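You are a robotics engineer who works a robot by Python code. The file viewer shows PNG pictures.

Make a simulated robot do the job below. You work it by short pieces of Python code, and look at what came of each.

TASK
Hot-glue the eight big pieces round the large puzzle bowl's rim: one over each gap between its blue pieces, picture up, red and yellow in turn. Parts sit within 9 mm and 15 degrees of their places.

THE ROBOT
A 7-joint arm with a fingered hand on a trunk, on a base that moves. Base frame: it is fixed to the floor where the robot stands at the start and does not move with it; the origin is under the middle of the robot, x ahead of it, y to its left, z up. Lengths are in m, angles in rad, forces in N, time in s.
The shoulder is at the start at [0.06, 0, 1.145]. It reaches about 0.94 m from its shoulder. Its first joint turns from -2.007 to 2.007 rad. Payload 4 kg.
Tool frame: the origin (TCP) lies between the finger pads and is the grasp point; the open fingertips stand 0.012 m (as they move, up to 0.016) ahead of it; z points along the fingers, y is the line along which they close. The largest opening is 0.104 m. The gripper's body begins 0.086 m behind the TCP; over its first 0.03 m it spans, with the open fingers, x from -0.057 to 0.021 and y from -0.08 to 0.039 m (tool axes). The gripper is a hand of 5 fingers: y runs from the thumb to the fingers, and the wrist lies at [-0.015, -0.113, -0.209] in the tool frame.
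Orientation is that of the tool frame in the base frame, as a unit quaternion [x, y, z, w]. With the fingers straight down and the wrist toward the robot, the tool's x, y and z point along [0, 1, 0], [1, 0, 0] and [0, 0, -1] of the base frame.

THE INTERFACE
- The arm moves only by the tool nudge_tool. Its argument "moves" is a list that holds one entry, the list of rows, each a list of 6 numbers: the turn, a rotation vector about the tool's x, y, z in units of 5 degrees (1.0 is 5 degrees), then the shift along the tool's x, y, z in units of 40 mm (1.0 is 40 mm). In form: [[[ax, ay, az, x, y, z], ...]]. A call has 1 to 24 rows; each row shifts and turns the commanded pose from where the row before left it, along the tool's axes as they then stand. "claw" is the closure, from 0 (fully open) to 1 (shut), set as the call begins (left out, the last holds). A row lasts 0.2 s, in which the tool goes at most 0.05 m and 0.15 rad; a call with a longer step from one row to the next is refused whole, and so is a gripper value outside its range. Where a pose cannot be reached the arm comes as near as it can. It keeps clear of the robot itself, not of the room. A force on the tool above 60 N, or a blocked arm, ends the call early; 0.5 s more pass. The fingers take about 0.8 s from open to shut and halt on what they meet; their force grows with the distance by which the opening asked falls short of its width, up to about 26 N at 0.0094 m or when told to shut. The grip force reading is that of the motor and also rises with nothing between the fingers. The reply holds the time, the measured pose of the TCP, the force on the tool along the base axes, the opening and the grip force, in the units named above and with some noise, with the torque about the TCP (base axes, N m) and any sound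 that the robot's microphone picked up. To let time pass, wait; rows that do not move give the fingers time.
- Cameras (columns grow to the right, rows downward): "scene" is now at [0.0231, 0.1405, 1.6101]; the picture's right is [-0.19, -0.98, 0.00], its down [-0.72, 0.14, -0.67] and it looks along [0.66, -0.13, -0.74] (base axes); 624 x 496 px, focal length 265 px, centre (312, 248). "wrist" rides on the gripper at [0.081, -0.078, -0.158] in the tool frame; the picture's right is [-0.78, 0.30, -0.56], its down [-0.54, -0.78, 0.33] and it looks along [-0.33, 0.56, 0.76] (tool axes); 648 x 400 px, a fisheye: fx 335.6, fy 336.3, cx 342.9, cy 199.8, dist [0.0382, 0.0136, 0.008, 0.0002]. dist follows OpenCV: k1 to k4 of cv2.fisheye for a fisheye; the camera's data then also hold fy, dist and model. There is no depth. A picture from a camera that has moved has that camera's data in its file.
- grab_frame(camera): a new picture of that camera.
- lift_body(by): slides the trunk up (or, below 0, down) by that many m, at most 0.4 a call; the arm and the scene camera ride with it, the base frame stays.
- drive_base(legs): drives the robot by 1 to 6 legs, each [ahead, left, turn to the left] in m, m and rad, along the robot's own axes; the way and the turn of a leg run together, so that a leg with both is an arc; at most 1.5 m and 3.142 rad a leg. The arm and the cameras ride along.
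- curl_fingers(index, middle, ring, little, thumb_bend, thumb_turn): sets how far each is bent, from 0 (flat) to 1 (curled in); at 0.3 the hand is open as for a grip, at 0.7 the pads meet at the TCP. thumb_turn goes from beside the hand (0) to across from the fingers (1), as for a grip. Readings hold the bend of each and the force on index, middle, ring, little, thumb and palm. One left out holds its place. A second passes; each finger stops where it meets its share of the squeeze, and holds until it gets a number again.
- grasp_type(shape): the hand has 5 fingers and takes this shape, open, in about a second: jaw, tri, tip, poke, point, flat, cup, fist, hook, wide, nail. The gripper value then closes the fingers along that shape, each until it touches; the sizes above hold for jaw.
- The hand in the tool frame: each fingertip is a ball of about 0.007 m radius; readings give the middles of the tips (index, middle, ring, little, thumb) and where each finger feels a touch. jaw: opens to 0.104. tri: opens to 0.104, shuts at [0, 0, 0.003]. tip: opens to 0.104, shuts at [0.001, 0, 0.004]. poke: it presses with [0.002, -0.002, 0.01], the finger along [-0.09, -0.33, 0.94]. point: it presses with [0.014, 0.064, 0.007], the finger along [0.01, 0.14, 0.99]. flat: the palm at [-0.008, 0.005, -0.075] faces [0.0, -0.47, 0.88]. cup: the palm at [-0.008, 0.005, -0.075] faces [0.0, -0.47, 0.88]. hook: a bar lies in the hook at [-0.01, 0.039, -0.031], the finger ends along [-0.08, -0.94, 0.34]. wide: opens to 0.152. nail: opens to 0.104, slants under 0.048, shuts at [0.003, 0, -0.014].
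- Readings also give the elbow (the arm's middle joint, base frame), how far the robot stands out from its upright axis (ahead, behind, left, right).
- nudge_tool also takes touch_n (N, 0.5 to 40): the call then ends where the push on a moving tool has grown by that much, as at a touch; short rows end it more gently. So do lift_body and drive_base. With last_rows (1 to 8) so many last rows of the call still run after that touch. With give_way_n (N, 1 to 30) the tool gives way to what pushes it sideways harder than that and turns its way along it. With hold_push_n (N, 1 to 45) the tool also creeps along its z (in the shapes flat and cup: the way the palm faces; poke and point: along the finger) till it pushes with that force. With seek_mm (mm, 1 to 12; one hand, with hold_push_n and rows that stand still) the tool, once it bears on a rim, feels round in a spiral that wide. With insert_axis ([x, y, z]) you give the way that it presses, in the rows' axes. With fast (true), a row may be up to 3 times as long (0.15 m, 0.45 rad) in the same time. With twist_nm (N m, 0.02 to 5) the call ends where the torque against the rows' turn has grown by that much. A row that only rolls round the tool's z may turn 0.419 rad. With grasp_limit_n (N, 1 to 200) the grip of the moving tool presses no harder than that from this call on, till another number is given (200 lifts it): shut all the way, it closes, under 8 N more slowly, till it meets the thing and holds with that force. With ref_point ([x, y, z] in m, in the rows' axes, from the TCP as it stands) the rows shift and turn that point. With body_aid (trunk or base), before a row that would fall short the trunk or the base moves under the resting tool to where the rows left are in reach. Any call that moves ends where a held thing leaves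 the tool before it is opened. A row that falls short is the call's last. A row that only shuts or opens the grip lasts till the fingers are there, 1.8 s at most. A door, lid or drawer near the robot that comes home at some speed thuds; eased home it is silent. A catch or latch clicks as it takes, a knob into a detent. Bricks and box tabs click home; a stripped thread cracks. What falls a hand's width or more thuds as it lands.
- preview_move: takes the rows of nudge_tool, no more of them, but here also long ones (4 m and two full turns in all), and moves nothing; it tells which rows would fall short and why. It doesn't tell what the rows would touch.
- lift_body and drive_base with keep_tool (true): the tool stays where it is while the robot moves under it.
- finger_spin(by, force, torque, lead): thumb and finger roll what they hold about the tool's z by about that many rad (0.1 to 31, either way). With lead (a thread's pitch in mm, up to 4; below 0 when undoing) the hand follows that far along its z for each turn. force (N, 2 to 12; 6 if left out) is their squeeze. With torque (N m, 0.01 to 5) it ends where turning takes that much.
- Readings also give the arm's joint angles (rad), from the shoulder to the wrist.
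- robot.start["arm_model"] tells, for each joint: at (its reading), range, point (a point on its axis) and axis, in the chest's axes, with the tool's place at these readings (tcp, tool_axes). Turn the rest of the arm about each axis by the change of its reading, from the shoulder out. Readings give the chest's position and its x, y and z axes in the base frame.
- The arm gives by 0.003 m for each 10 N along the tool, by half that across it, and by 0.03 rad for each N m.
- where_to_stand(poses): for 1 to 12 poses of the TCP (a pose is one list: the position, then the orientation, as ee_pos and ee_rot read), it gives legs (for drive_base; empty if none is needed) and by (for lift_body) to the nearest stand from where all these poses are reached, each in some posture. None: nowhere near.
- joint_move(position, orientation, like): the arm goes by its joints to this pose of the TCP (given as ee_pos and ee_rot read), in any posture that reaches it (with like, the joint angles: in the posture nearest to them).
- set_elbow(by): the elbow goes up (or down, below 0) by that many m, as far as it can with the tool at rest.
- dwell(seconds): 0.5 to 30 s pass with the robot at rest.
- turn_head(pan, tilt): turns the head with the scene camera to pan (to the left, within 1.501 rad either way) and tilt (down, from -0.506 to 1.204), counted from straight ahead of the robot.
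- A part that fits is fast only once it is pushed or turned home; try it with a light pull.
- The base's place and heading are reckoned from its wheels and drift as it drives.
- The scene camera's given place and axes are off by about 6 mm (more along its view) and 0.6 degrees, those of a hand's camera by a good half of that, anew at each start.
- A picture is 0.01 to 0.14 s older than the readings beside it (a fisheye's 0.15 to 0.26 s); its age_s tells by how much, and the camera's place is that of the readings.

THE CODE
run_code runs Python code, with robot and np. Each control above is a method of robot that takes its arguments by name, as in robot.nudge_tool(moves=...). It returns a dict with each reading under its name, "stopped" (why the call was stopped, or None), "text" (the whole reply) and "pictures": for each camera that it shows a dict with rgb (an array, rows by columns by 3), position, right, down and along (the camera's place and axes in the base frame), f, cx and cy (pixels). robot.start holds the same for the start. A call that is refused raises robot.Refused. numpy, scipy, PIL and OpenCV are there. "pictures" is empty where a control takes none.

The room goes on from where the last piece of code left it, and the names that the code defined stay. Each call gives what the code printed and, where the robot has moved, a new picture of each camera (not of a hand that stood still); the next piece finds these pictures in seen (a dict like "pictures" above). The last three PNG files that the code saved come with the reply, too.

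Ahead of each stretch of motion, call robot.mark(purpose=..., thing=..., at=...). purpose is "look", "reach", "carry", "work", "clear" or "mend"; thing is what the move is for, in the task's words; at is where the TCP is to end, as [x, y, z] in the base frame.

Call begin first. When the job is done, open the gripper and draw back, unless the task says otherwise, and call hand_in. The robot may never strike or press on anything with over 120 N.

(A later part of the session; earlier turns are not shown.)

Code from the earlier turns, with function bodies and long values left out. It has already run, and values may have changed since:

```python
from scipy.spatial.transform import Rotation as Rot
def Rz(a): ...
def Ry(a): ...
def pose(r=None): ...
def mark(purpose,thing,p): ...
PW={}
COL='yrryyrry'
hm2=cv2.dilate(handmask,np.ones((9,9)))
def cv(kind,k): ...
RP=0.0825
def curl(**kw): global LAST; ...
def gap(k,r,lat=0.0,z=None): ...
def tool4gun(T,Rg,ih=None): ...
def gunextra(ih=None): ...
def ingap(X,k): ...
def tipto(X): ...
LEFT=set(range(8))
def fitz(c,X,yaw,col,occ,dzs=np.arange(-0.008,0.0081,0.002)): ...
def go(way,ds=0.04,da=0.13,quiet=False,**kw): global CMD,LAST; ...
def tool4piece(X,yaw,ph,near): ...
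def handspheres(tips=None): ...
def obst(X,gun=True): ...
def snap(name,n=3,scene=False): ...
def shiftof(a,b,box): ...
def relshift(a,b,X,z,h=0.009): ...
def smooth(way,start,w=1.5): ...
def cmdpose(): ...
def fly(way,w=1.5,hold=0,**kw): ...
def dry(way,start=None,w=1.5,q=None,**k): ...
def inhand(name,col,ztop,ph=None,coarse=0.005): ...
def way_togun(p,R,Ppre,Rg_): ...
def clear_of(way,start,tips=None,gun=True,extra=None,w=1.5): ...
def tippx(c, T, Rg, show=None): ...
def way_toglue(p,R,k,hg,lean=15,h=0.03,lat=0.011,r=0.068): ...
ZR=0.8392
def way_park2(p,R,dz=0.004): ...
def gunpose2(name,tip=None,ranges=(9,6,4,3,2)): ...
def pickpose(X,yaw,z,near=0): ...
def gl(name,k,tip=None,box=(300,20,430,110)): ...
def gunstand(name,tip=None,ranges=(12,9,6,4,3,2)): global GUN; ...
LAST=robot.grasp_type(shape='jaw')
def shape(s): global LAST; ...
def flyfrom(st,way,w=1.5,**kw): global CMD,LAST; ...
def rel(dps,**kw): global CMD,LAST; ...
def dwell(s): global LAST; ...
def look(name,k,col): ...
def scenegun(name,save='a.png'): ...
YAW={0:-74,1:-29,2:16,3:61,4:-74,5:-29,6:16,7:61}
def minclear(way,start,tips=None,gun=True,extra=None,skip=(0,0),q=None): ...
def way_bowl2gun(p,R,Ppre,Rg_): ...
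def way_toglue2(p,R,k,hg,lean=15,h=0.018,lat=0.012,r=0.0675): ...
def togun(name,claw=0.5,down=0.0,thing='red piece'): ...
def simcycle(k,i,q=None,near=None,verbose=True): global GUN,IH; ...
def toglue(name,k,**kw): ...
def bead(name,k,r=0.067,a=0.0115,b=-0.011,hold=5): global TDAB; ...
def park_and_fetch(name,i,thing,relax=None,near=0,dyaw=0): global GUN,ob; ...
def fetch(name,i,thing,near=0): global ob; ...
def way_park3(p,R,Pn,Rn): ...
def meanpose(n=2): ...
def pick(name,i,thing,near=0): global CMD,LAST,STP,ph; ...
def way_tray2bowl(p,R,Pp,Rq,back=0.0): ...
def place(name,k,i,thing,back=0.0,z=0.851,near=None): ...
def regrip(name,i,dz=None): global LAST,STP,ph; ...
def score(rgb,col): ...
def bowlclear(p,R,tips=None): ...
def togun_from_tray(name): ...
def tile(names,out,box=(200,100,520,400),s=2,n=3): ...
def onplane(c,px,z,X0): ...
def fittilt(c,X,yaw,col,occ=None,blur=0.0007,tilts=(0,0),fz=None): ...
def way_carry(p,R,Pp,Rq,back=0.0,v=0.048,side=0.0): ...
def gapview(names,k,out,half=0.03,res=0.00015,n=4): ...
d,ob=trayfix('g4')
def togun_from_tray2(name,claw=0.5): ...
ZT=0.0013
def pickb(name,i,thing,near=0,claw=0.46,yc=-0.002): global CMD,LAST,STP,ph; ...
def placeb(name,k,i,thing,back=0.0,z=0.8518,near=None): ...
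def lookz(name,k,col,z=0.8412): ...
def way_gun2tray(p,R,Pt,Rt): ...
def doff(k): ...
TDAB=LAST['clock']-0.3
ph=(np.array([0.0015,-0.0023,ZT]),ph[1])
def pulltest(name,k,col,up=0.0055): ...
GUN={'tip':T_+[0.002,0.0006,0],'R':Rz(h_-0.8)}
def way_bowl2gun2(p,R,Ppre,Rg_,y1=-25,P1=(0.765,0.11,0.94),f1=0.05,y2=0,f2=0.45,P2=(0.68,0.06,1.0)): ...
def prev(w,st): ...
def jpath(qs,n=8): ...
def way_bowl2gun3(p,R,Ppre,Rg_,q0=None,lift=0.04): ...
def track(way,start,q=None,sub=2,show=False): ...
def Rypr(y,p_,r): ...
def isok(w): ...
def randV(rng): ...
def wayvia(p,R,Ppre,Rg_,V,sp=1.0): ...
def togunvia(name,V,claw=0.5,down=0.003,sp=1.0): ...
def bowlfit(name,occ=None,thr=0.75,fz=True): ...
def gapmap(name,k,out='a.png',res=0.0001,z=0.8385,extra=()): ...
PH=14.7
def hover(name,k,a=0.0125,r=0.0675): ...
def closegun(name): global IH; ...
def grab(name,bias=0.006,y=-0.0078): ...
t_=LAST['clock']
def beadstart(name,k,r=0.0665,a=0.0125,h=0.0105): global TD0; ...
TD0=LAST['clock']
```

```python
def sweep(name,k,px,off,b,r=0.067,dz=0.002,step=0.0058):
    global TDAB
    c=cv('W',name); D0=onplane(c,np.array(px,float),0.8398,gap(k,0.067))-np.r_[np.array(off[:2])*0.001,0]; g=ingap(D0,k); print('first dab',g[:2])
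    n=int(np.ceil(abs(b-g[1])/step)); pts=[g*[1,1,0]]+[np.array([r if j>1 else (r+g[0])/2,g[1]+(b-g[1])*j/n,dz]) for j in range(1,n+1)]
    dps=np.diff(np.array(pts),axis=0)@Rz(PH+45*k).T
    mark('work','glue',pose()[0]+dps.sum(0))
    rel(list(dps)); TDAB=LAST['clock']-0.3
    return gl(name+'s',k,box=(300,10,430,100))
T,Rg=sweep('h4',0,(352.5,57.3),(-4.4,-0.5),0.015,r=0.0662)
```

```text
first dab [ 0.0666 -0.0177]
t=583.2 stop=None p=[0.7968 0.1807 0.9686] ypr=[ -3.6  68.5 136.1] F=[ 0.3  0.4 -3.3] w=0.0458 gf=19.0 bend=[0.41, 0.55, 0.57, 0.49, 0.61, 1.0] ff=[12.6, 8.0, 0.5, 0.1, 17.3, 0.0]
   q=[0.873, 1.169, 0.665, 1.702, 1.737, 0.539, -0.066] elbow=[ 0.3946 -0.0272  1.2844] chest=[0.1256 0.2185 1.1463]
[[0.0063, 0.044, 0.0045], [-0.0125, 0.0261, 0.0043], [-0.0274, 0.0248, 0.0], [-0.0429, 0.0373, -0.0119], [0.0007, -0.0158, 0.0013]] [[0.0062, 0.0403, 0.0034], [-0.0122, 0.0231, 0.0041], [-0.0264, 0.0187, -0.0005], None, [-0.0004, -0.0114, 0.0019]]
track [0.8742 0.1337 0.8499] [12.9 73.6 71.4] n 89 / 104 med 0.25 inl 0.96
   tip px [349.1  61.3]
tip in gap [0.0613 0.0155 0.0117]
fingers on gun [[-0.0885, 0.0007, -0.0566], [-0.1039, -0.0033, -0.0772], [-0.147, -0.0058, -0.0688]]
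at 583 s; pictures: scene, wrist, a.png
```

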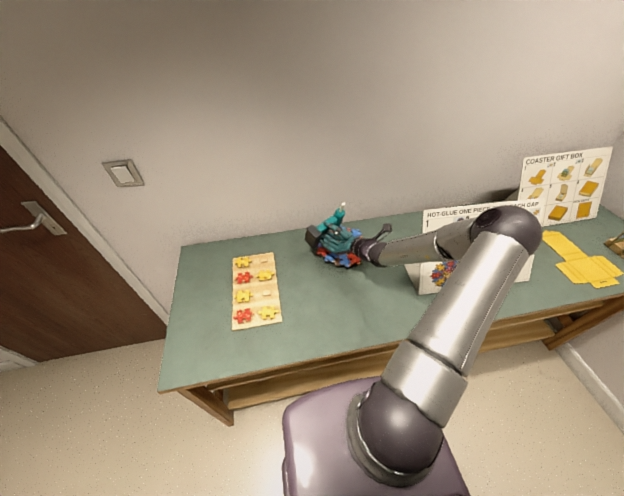

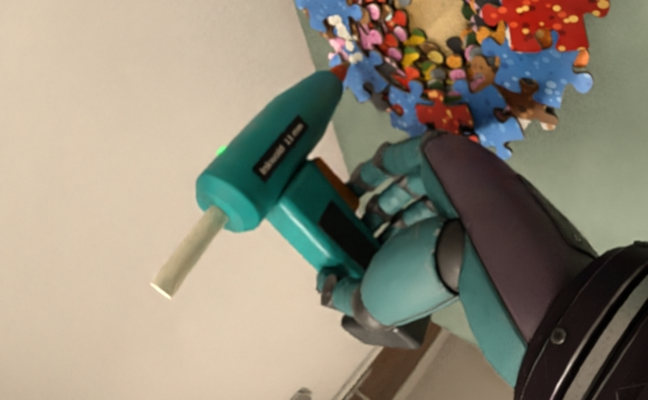

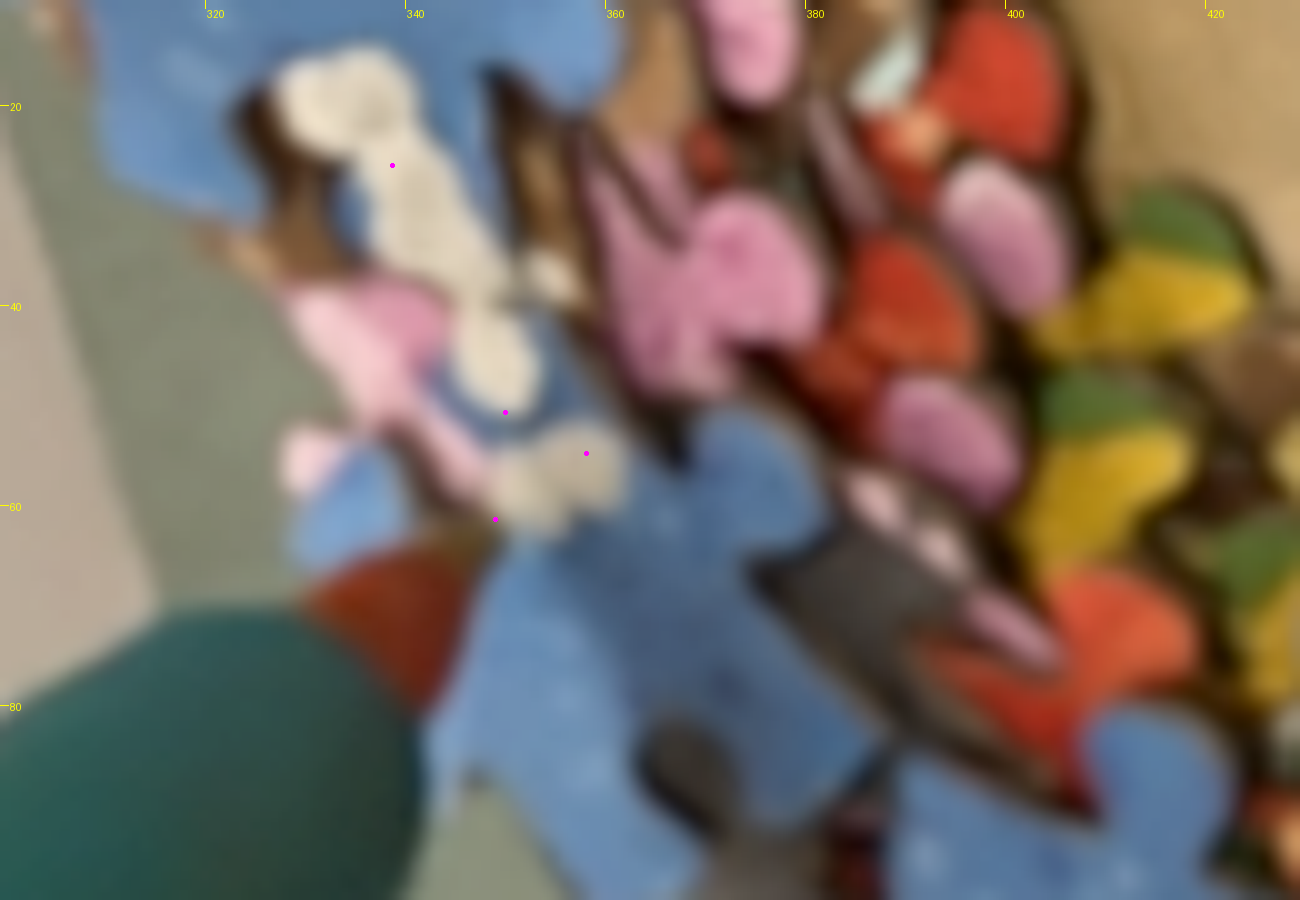

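```python
def park_and_fetch(name,i,thing,kw,near=0,dyaw=0):
    global GUN,ob
    Rpk=Rz(1.5)@Ry(0.8); Th=np.array([0.503,0.149,0.8695+0.001])-Rpk@[-0.1245,0,-0.07]
    Pn,Rn=tool4gun(Th,Rpk); p,R=st=cmdpose()
    w=[(p+[0,0,0.001],R,1,1,1.3)]+way_park3(p,R,Pn,Rn); minclear(w,st,None,False,gunextra(),(3,2))
    mark('carry','glue gun',Pn)
    fly(w,**kw)
    snap(name+'a',1)
    T,Rg=gunpose2(name+'a'); e=Rot.from_matrix(Rg).as_euler('ZYX',degrees=True)
    zb=(T+np.array([[s,y,-0.1395] for s in(-0.153,-0.067) for y in(-0.024,0.024)])@Rg.T)[:,2]; print('base corners z',zb)
    if LAST['stopped'] or abs(e[1])>7 or abs(e[2])>7 or zb.min()>0.8045: print('NOT RELEASED'); return False
    GUN={'tip':np.r_[T[:2],0.9395],'R':Rz(e[0])}
    return fetch(name,i,thing,near)
ok=park_and_fetch('h5',2,'red piece',dict(grasp_limit_n=14)); print(ok)
```

```text
rows 11 {'table': (21, 8), 'bowl': (32, 3)} ik 0.0002 dq [0.4 0.3 0.3 0.4 0.9 0.8 1.3] q [ 1.29  1.38  0.37  1.76  0.89  1.21 -1.53]
t=585.9 stop=None p=[0.4968 0.1417 0.8749] ypr=[ 4.  -6.  80.4] F=[ 1.1 -0.3 -3. ] w=0.0489 gf=11.1 bend=[0.39, 0.53, 0.56, 0.49, 0.62, 1.0] ff=[8.2, 1.8, 1.1, 0.1, 11.0, 0.1]
   q=[1.288, 1.395, 0.365, 1.751, 0.887, 1.222, -1.525] elbow=[ 0.2801 -0.1126  1.2108] chest=[0.1248 0.2188 1.1486]
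   err mm [ 0.3 -0.6  1.7] deg [0.24 0.18 0.21]
   rows 11 fast took 2.7
track [0.6302 0.1524 0.9383] [ 2.1  1.2 -0.4] n 85 / 104 med 0.26 inl 0.96
   tip px [349.6  62.6]
base corners z [0.8022 0.8019 0.8004 0.8001]
t=590.4 stop=None p=[0.7437 0.4988 0.8485] ypr=[-1.6 -0.3 -0. ] F=[-0.5  0.4  0.1] w=0.0978 gf=0.1 bend=[0.31, 0.3, 0.3, 0.33, 0.34, 0.97] ff=[0.0, 0.0, 0.0, 0.0, 0.0, 0.1]
   q=[-0.93, 1.121, -0.592, 1.447, 0.456, 0.169, 0.375] elbow=[0.3728 0.4691 1.3017] chest=[0.1264 0.2211 1.1477]
   err mm [-2.3  0.7 -1.5] deg [-0.05 -0.25  0.02]
   rows 15 fast took 4.5
t=591.3 stop=None p=[0.7436 0.4987 0.8484] ypr=[-1.6 -0.3 -0. ] F=[ 0.4 -0.3 -0.2] w=0.0982 gf=0.0 bend=[0.3, 0.3, 0.92, 0.92, 0.34, 0.97] ff=[0.1, 0.1, 0.0, 0.0, 0.0, 0.0]
   q=[-0.93, 1.121, -0.593, 1.449, 0.456, 0.169, 0.375] elbow=[0.3728 0.4691 1.3017] chest=[0.1264 0.2211 1.1477]
{0: ([2.5, -0.7], np.float64(-0.5), np.float64(0.86)), 2: ([3.4, -1.3], np.float64(0.5), np.float64(0.89))} offset [ 3.7875 -1.525  -1.2256] rms 0.39
age 8.399999999999864
True
at 591 s; pictures: scene, wrist
```

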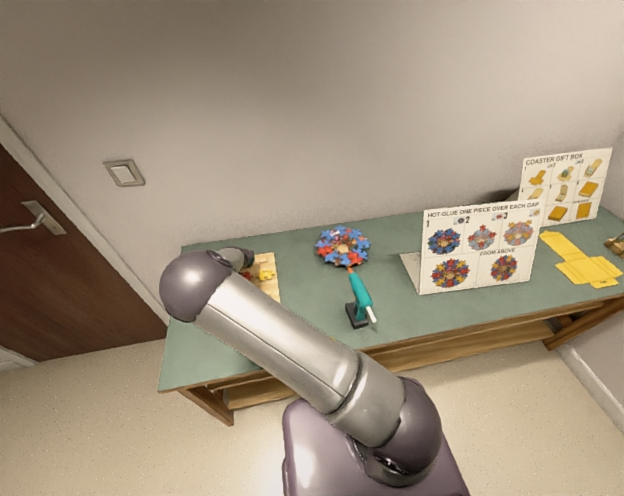

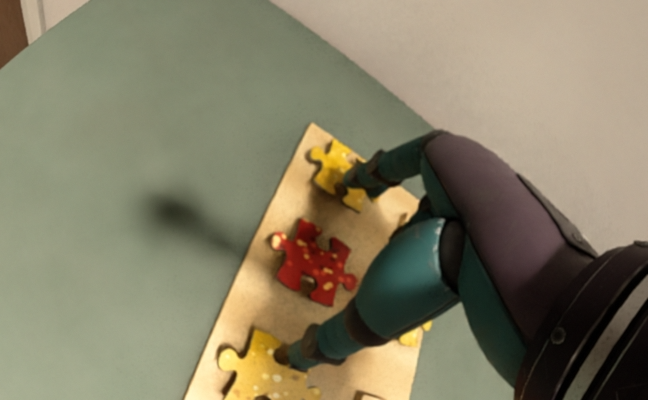

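```python
ok=pickb('h6',2,'red piece'); print(ok)
tile(['h6'],'a.png',s=3)
Pp,Rq=tool4piece(gap(0,RP-0.0015),PH,ph,YAW[0]); Pp[2]=0.8518
w=way_tray2bowl(*STP,Pp,Rq,0.025); minclear(w,STP,skip=(2,0)); st=STP; print(isok(w))
```

```text
t=592.5 stop=None p=[0.749  0.4991 0.8204] ypr=[-1.2  0.3 -0. ] F=[ 0.9 -1.   0.2] w=0.0576 gf=0.0 bend=[0.48, 0.48, 0.95, 0.96, 0.48, 1.0] ff=[0.0, 0.0, 0.1, 0.0, 0.0, 0.0]
   q=[-0.888, 1.183, -0.555, 1.4, 0.457, 0.145, 0.368] elbow=[0.3855 0.4697 1.2775] chest=[0.1264 0.2211 1.1477]
   err mm [1.5 1.7 0.1] deg [-0.04  0.32 -0.07]
   err avg [3.  1.  0.8] [[0.0077, 0.0361, 0.0039], [-0.0091, 0.036, 0.0039], [-0.0255, -0.0072, -0.055], [-0.0363, -0.0081, -0.0631], [-0.0001, -0.0358, 0.0025]] None
t=594.3 stop=None p=[0.7494 0.4972 0.8206] ypr=[-1.2  0.3 -0. ] F=[ 0.1 -0.2  0.9] w=0.0393 gf=6.8 bend=[0.56, 0.55, 1.0, 1.0, 0.54, 1.0] ff=[3.1, 3.4, 0.0, 0.0, 7.1, 0.0]
   q=[-0.888, 1.182, -0.553, 1.403, 0.457, 0.143, 0.367] elbow=[0.392  0.4687 1.2815] chest=[0.1264 0.2211 1.1477]
[[0.0086, 0.0257, 0.005], [-0.0093, 0.0262, 0.0042], [-0.025, -0.0076, -0.0637], [-0.0359, -0.0073, -0.0687], [-0.0001, -0.0294, 0.0025]] [[0.0088, 0.0214, 0.0022], [-0.0084, 0.0216, 0.0047], None, None, [0.0002, -0.0254, 0.0033]]
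in hand [ 0.0003 -0.0032  0.0013] -0.2 0.84 0.55
z 0.8201713359254913 age 11.399999999999864
True
   rows 11 {'table': (39, 10), 'tray': (31, 2), 'wall': (15, 9), 'bowl': (-6, 10)} ik 0.0002 dq [0.8 0.5 0.7 1.  0.2 1.  0.9] q [-0.26  1.58 -1.14  0.54  0.56  1.09  1.31]
True
at 594 s; pictures: scene, wrist, a.png
```

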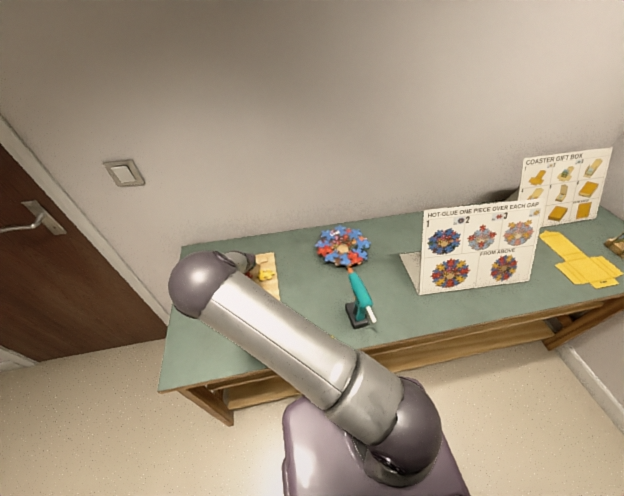

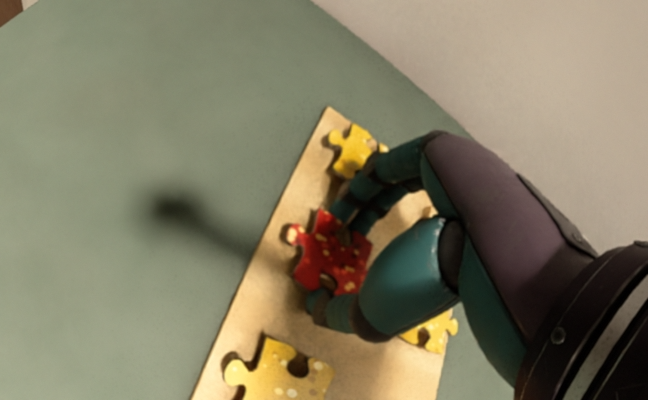

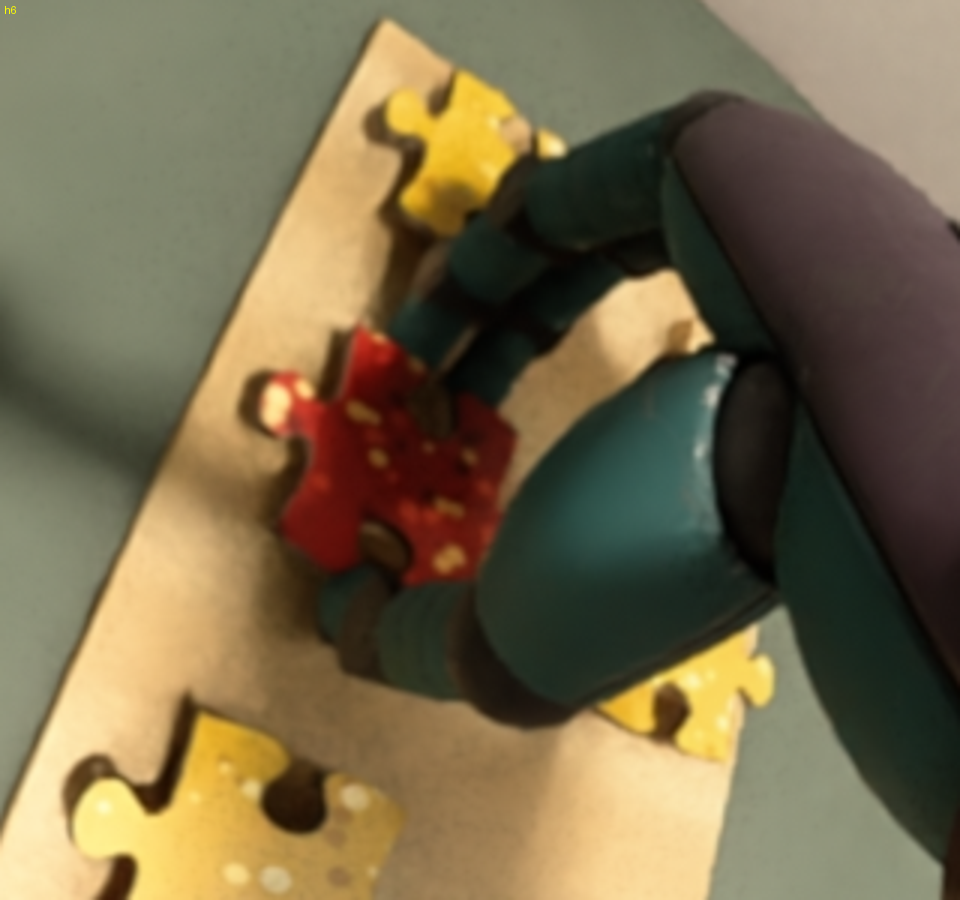

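```python
def placeb(name,k,i,thing,back=0.0,z=0.8518,near=None,dr=-0.001):
    Pp,Rq=tool4piece(gap(k,RP+dr),PH+45*k,ph,YAW[k] if near is None else near); Pp[2]=z
    w=way_tray2bowl(*STP,Pp,Rq,back); minclear(w,STP,skip=(2,0))
    mark('carry',thing,Pp)
    flyfrom(STP,w); LEFT.discard(i)
    print(LAST['fingertips'],LAST.get('touch'))
    if LAST['stopped']: return None
    r=lookz(name,k,COL[i],pose()[0][2]-ZT); print('z',PW[name][0][2],'age',LAST['clock']-TDAB); return r
ph=(np.array([0.0003,-0.0028,ZT]),ph[1])
r=placeb('h7',0,2,'red piece',back=0.025)
```

```text
rows 11 {'table': (39, 10), 'tray': (31, 2), 'wall': (14, 10), 'bowl': (-6, 10)} ik 0.0002 dq [0.8 0.5 0.7 1.  0.2 1.  0.9] q [-0.26  1.58 -1.14  0.53  0.56  1.1   1.31]
t=596.9 stop=None p=[0.8986 0.1218 0.8508] ypr=[-75.2   0.    0.6] F=[ 0.  -0.1  0.1] w=0.0391 gf=7.4 bend=[0.56, 0.55, 1.0, 1.0, 0.54, 1.0] ff=[2.6, 4.1, 0.0, 0.0, 7.2, 0.0]
   q=[-0.264, 1.564, -1.073, 0.565, 0.499, 1.059, 1.316] elbow=[0.5212 0.3118 1.1505] chest=[0.1265 0.2201 1.147 ]
   err mm [ 0.6  0.7 -1. ] rows 11 took 2.6
[[0.0086, 0.0257, 0.005], [-0.0093, 0.0262, 0.0042], [-0.0251, -0.0042, -0.0652], [-0.0377, -0.006, -0.0694], [0.0003, -0.0293, 0.003]] [[0.0091, 0.0211, 0.0021], [-0.009, 0.0222, 0.0037], None, None, [-0.0009, -0.0244, 0.003]]
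ring offsets []
piece in gap [0.0829 0.0003] 0.1 [0.79 0.55] uv err [0.0003 0.0004]
z 0.8502857371590073 age 13.999999999999886
at 597 s; pictures: scene, wrist, a.png
```

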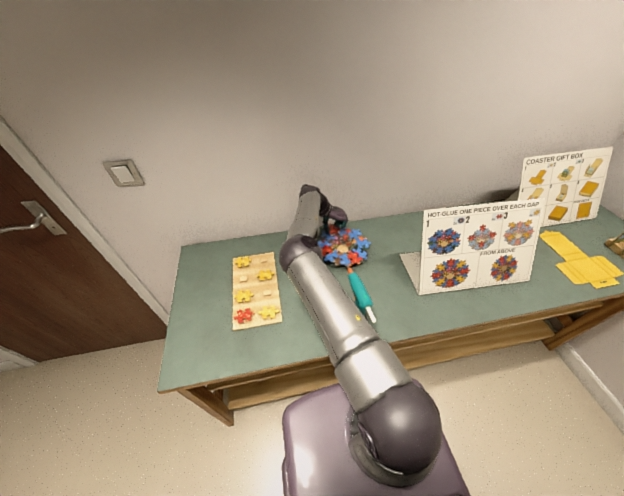

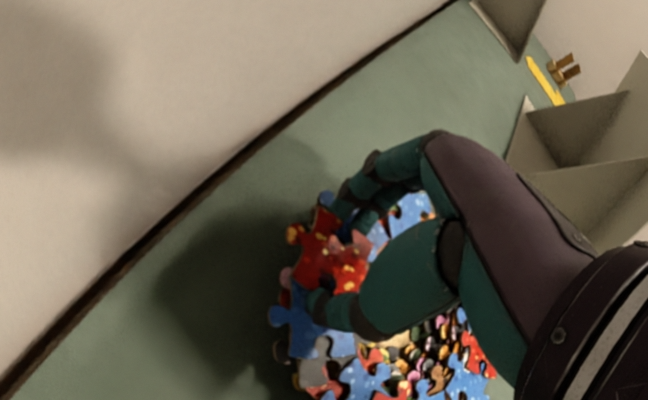

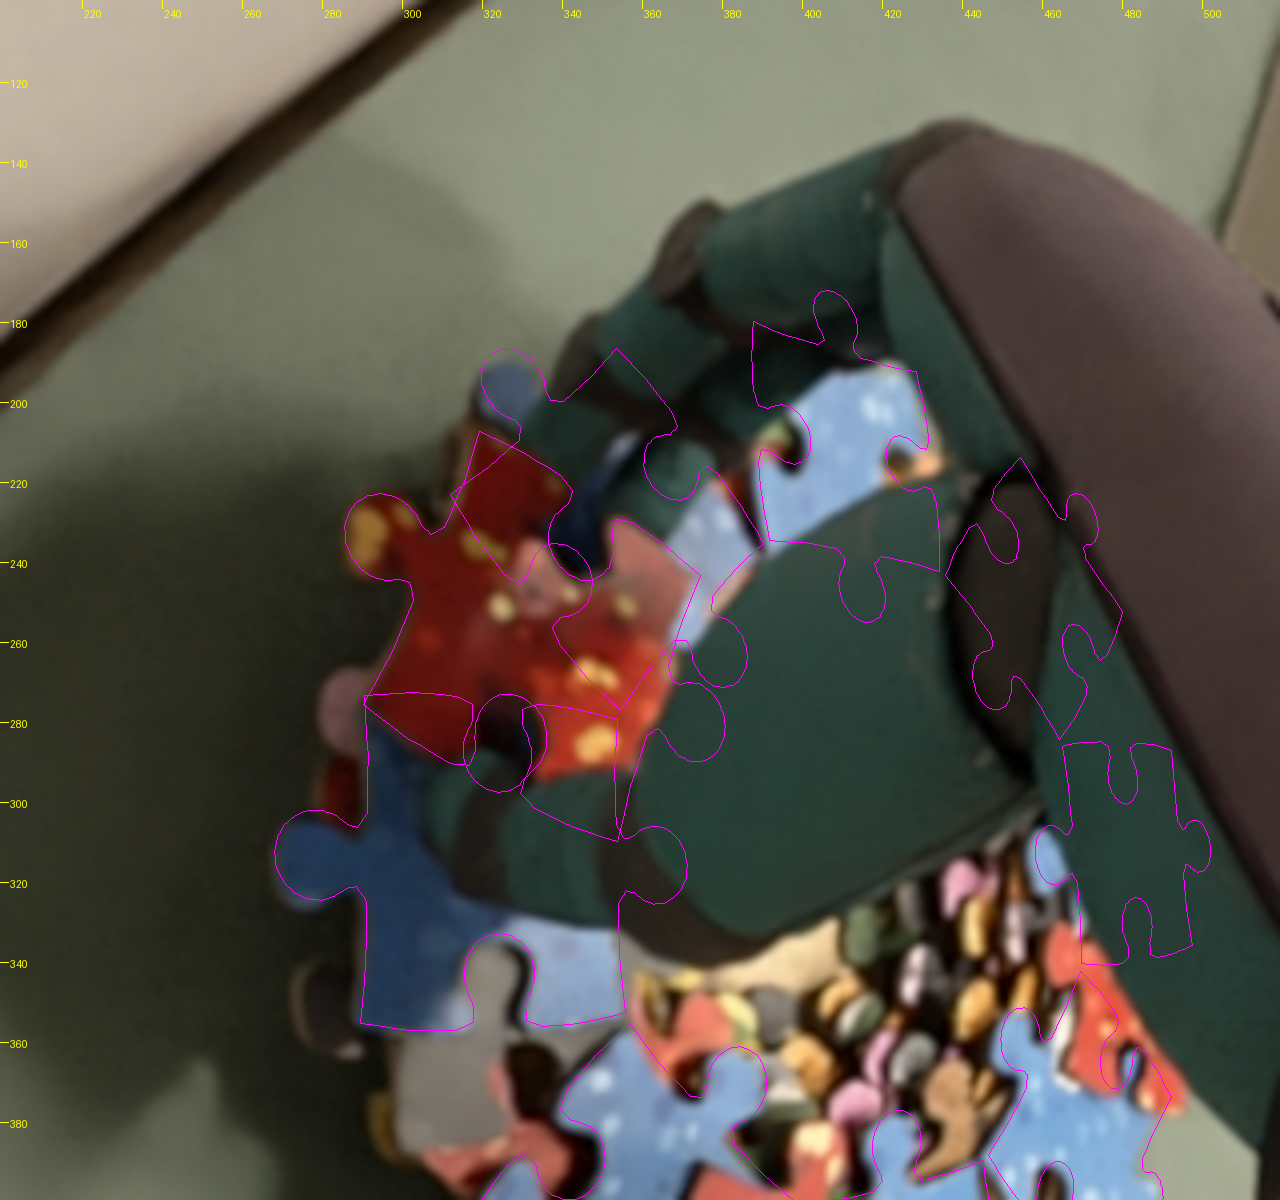

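```python
def settle(name,k,col,thing,dz=0.0,claw=0.53,d=(0,0)):
    mark('work',thing,pose()[0])
    rel([[d[0]/2,d[1]/2,dz/2+0.0001]]*2,claw=claw,grasp_limit_n=200); print('age',LAST['clock']-TDAB,LAST['fingertips'])
    r=lookz(name,k,col); p,R=PW[name]
    if r: print('in tool',R.T@(r[0]-p))
    return r
def pinch(name,k,col,dz=-0.0006,d=(0,0)):
    rel([[d[0]/2,d[1]/2,dz/2]]*2,claw=1,grasp_limit_n=7.5); print('age',LAST['clock']-TDAB,LAST['fingertips'],LAST.get('touch'))
    r=lookz(name,k,col); print(PW[name][0]); return r
r=settle('h8',0,'r','red piece',dz=0.0006)
```

```text
t=598.2 stop=None p=[0.8985 0.1215 0.8508] ypr=[-75.5   0.    0.5] F=[-0.7 -0.3 -0.3] w=0.0473 gf=0.1 bend=[0.52, 0.52, 1.0, 1.0, 0.51, 1.0] ff=[0.0, 0.0, 0.1, 0.0, 0.1, 0.0]
   q=[-0.26, 1.567, -1.075, 0.555, 0.497, 1.07, 1.326] elbow=[0.5219 0.3076 1.1485] chest=[0.1265 0.2201 1.147 ]
age 15.299999999999955 [[0.0088, 0.0301, 0.0047], [-0.0077, 0.0305, 0.004], [-0.0251, -0.0042, -0.0652], [-0.0377, -0.006, -0.0694], [0.0004, -0.0342, 0.0027]]
ring offsets []
piece in gap [0.083  0.0007] 0.6 [0.82 0.72] uv err [0.0003 0.0008]
in tool [ 0.0013 -0.0031  0.0101]
at 598 s; pictures: scene, wrist, a.png
```

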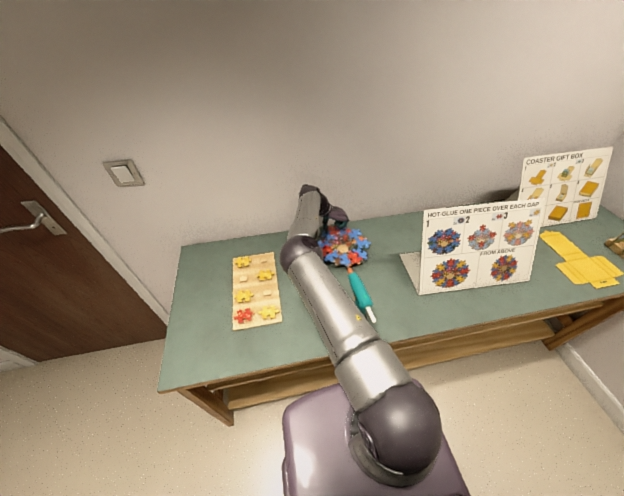

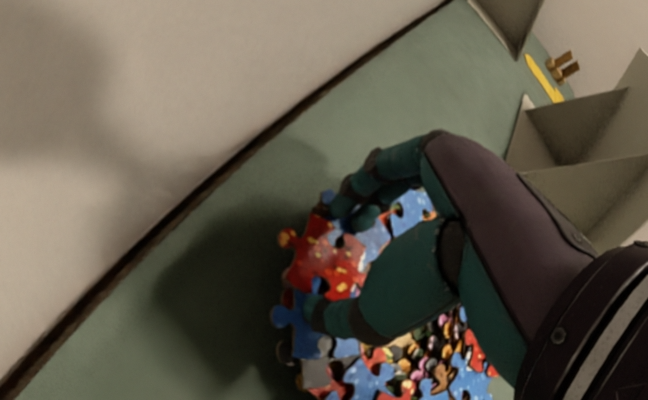

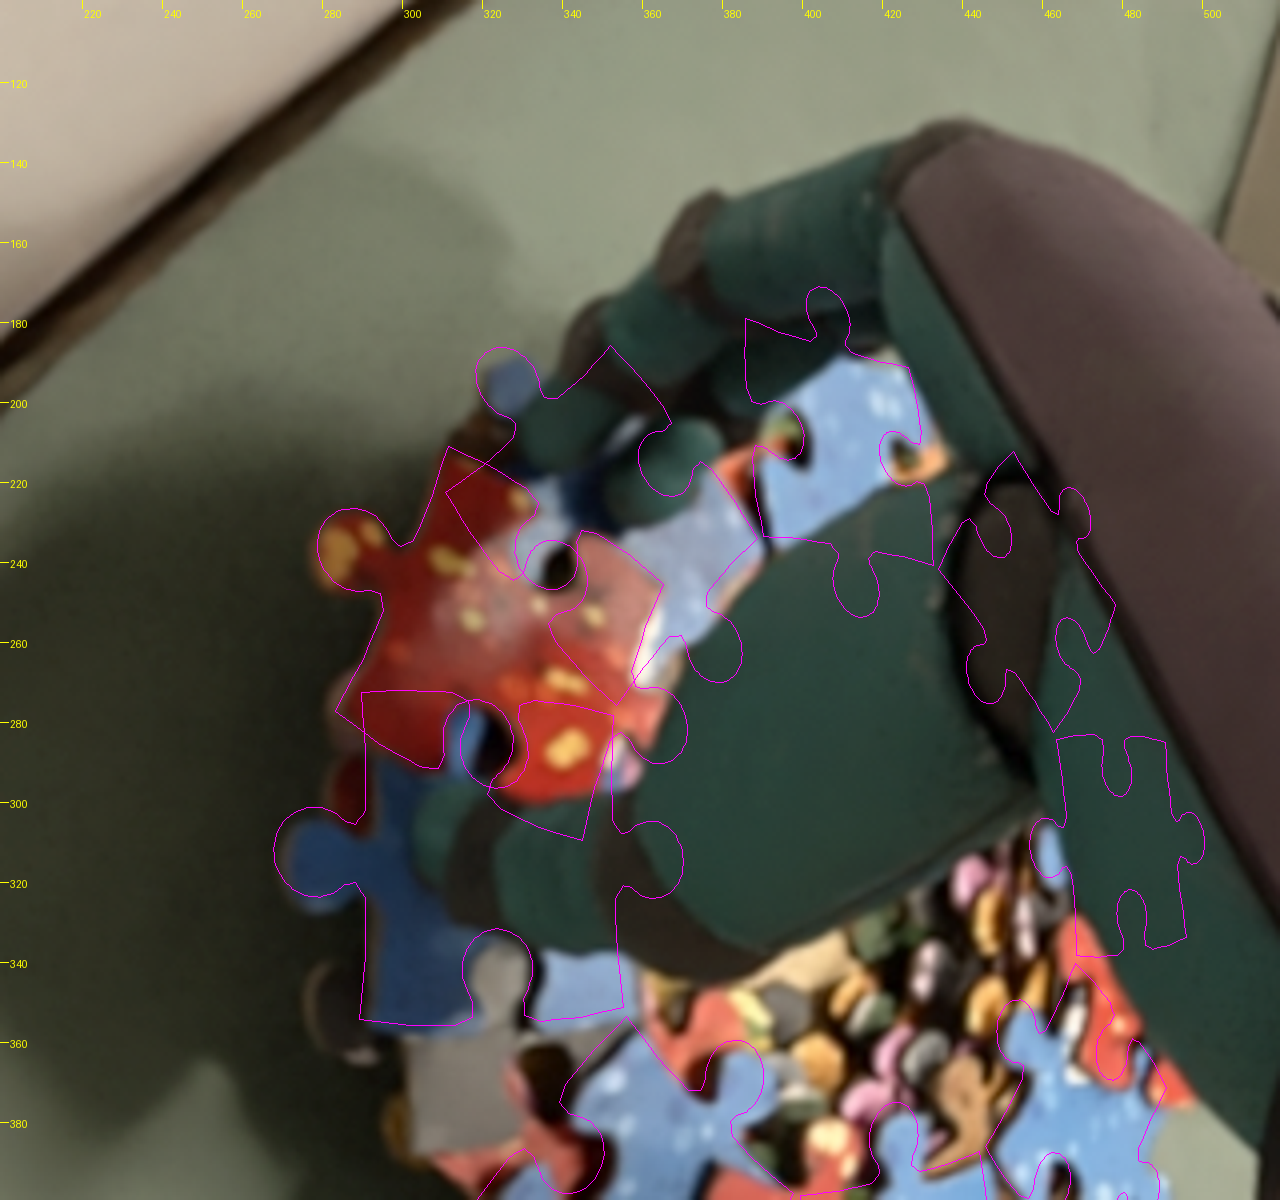

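```python
r=pinch('h9',0,'r',dz=-0.0004)
```

```text
t=599.7 stop=None p=[0.8988 0.1201 0.8518] ypr=[-75.8  -0.1   0.5] F=[0.8 0.2 2.7] w=0.03 gf=7.9 bend=[0.61, 0.59, 0.98, 0.99, 0.57, 1.0] ff=[6.1, 3.5, 0.0, 0.0, 7.0, 0.0]
   q=[-0.26, 1.567, -1.077, 0.557, 0.496, 1.068, 1.326] elbow=[0.5219 0.3076 1.1485] chest=[0.1264 0.22   1.1471]
age 16.799999999999955 [[0.0084, 0.0188, 0.0043], [-0.0083, 0.0218, 0.0039], [-0.0244, -0.007, -0.0603], [-0.0364, -0.0083, -0.0659], [0.0, -0.0252, 0.0032]] [[0.01, 0.0188, 0.0108], [-0.008, 0.0203, 0.0105], None, None, [-0.0052, -0.0268, 0.0114]]
ring offsets []
piece in gap [0.0842 0.0019] -0.1 [0.82 0.56] uv err [0.0012 0.0023]
[0.8994 0.1213 0.852 ]
at 600 s; pictures: scene, wrist, a.png
```

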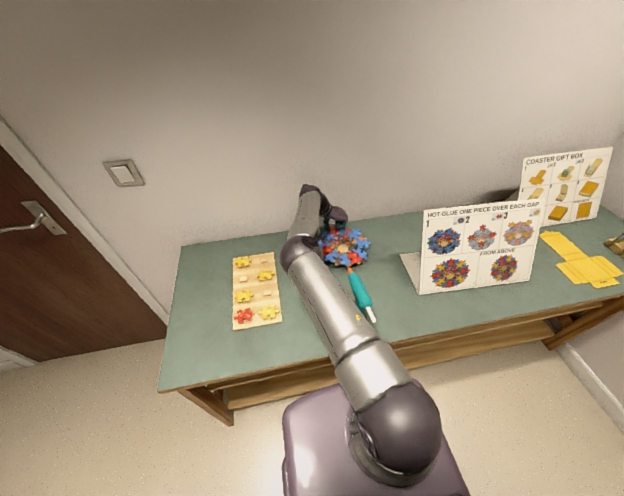

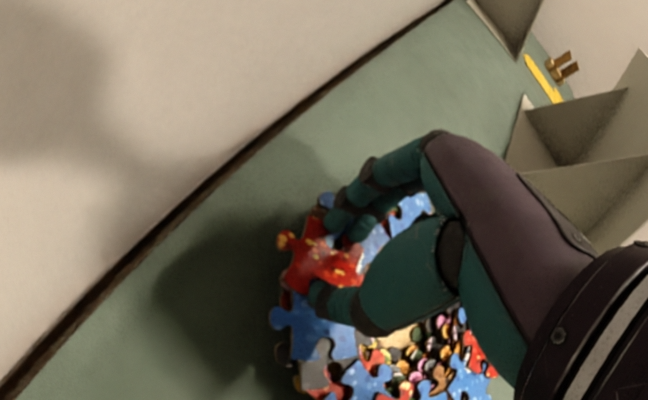

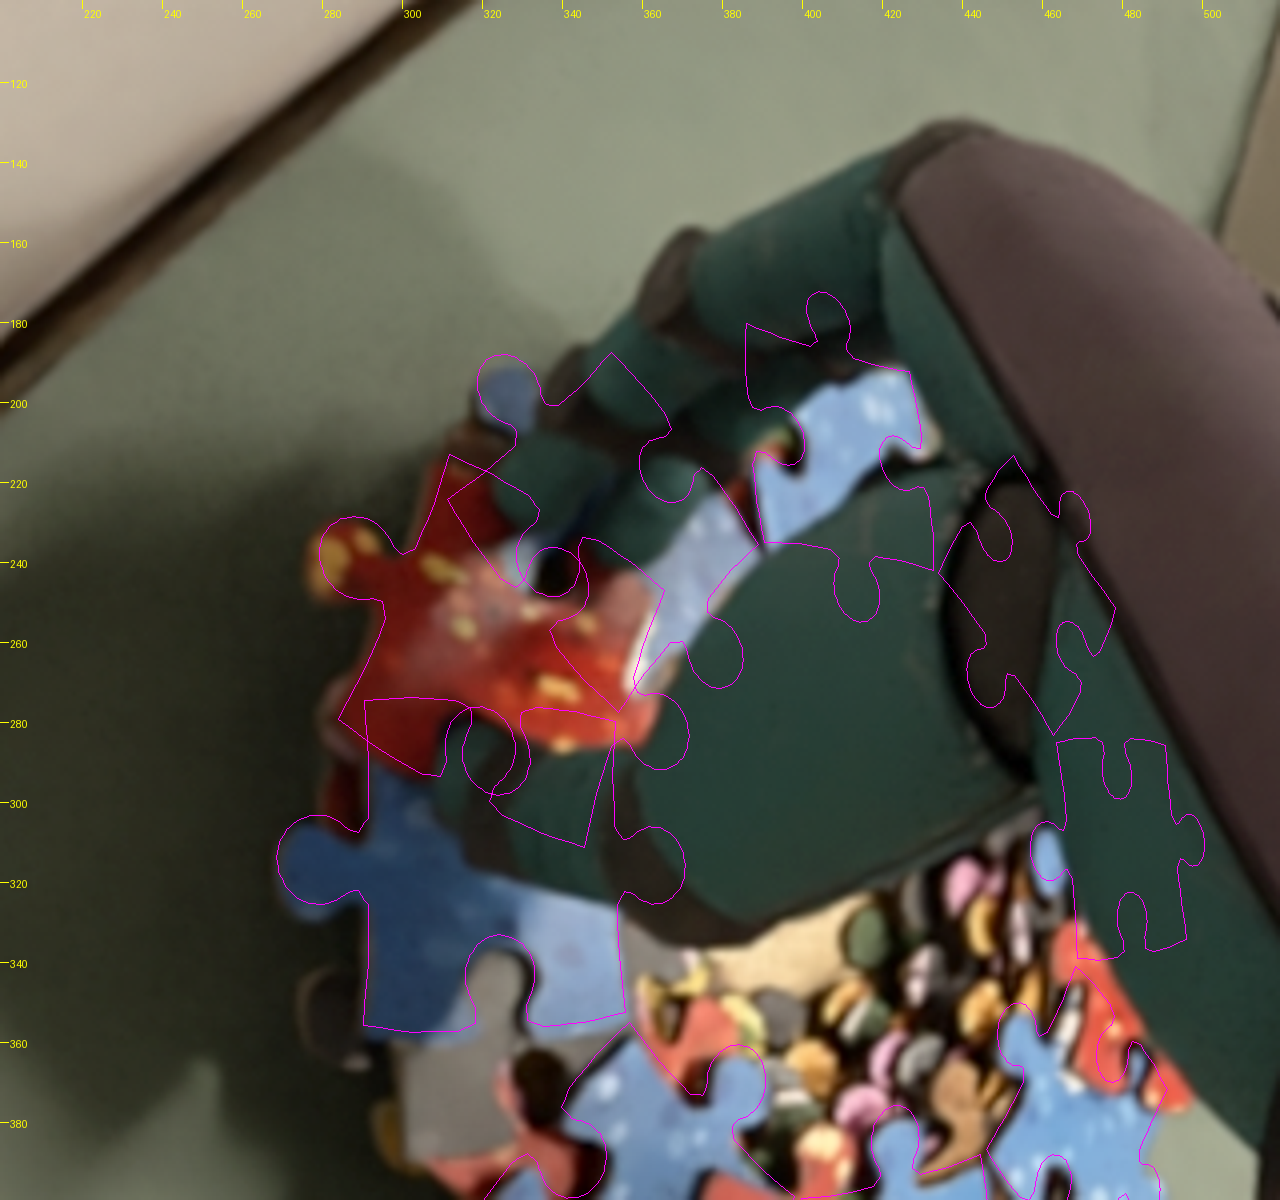

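```python
rel([[0,0,-0.0008]]); print('age',LAST['clock']-TDAB)
dwell(25); snap('h10',3)
r=pulltest('h11',0,'r',up=0.0055)
tile(['h10','h11'],'b.png',box=(240,150,520,400),s=3.4,n=2)
```

```text
t=600.4 stop=None p=[0.8984 0.122  0.8511] ypr=[-75.7  -0.1   0.5] F=[-0.  -0.6  4. ] w=0.03 gf=7.3 bend=[0.61, 0.59, 1.0, 1.0, 0.57, 1.0] ff=[5.4, 4.3, 0.1, 0.0, 6.7, 0.1]
   q=[-0.258, 1.569, -1.077, 0.552, 0.496, 1.072, 1.33] elbow=[0.5237 0.3057 1.1497] chest=[0.126  0.22   1.1471]
age 17.499999999999886
t=625.4 stop=None p=[0.8985 0.1222 0.8511] ypr=[-75.7  -0.1   0.5] F=[ 0.5 -0.4  4.3] w=0.0299 gf=7.8 bend=[0.61, 0.59, 1.0, 1.0, 0.57, 1.0] ff=[5.1, 5.1, 0.0, 0.1, 6.8, 0.0]
   q=[-0.258, 1.569, -1.079, 0.55, 0.496, 1.072, 1.328] elbow=[0.5237 0.3057 1.1497] chest=[0.1261 0.2201 1.1471]
t=626.9 stop=None p=[0.8992 0.1202 0.8535] ypr=[-75.7  -0.1   0.5] F=[-1.   0.1 -1.7] w=0.0294 gf=7.7 bend=[0.61, 0.58, 1.0, 1.0, 0.58, 1.0] ff=[4.3, 3.0, 0.0, 0.0, 6.4, 0.0]
   q=[-0.262, 1.56, -1.075, 0.562, 0.494, 1.07, 1.321] elbow=[0.5217 0.3082 1.149 ] chest=[0.1266 0.22   1.147 ]
[[0.0084, 0.0188, 0.0043], [-0.0089, 0.0217, 0.0043], [-0.0249, -0.0044, -0.0648], [-0.0368, -0.0042, -0.0707], [-0.0007, -0.0242, 0.003]] [[0.0102, 0.0192, 0.011], [-0.0083, 0.02, 0.0109], None, None, [-0.0055, -0.0272, 0.0107]]
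ring offsets []
piece in gap [0.082  0.0014] 1.7 [0.83 0.58] uv err [-0.0008  0.0012]
[0.8989 0.1216 0.854 ]
at 627 s; pictures: scene, wrist, a.png, b.png
```

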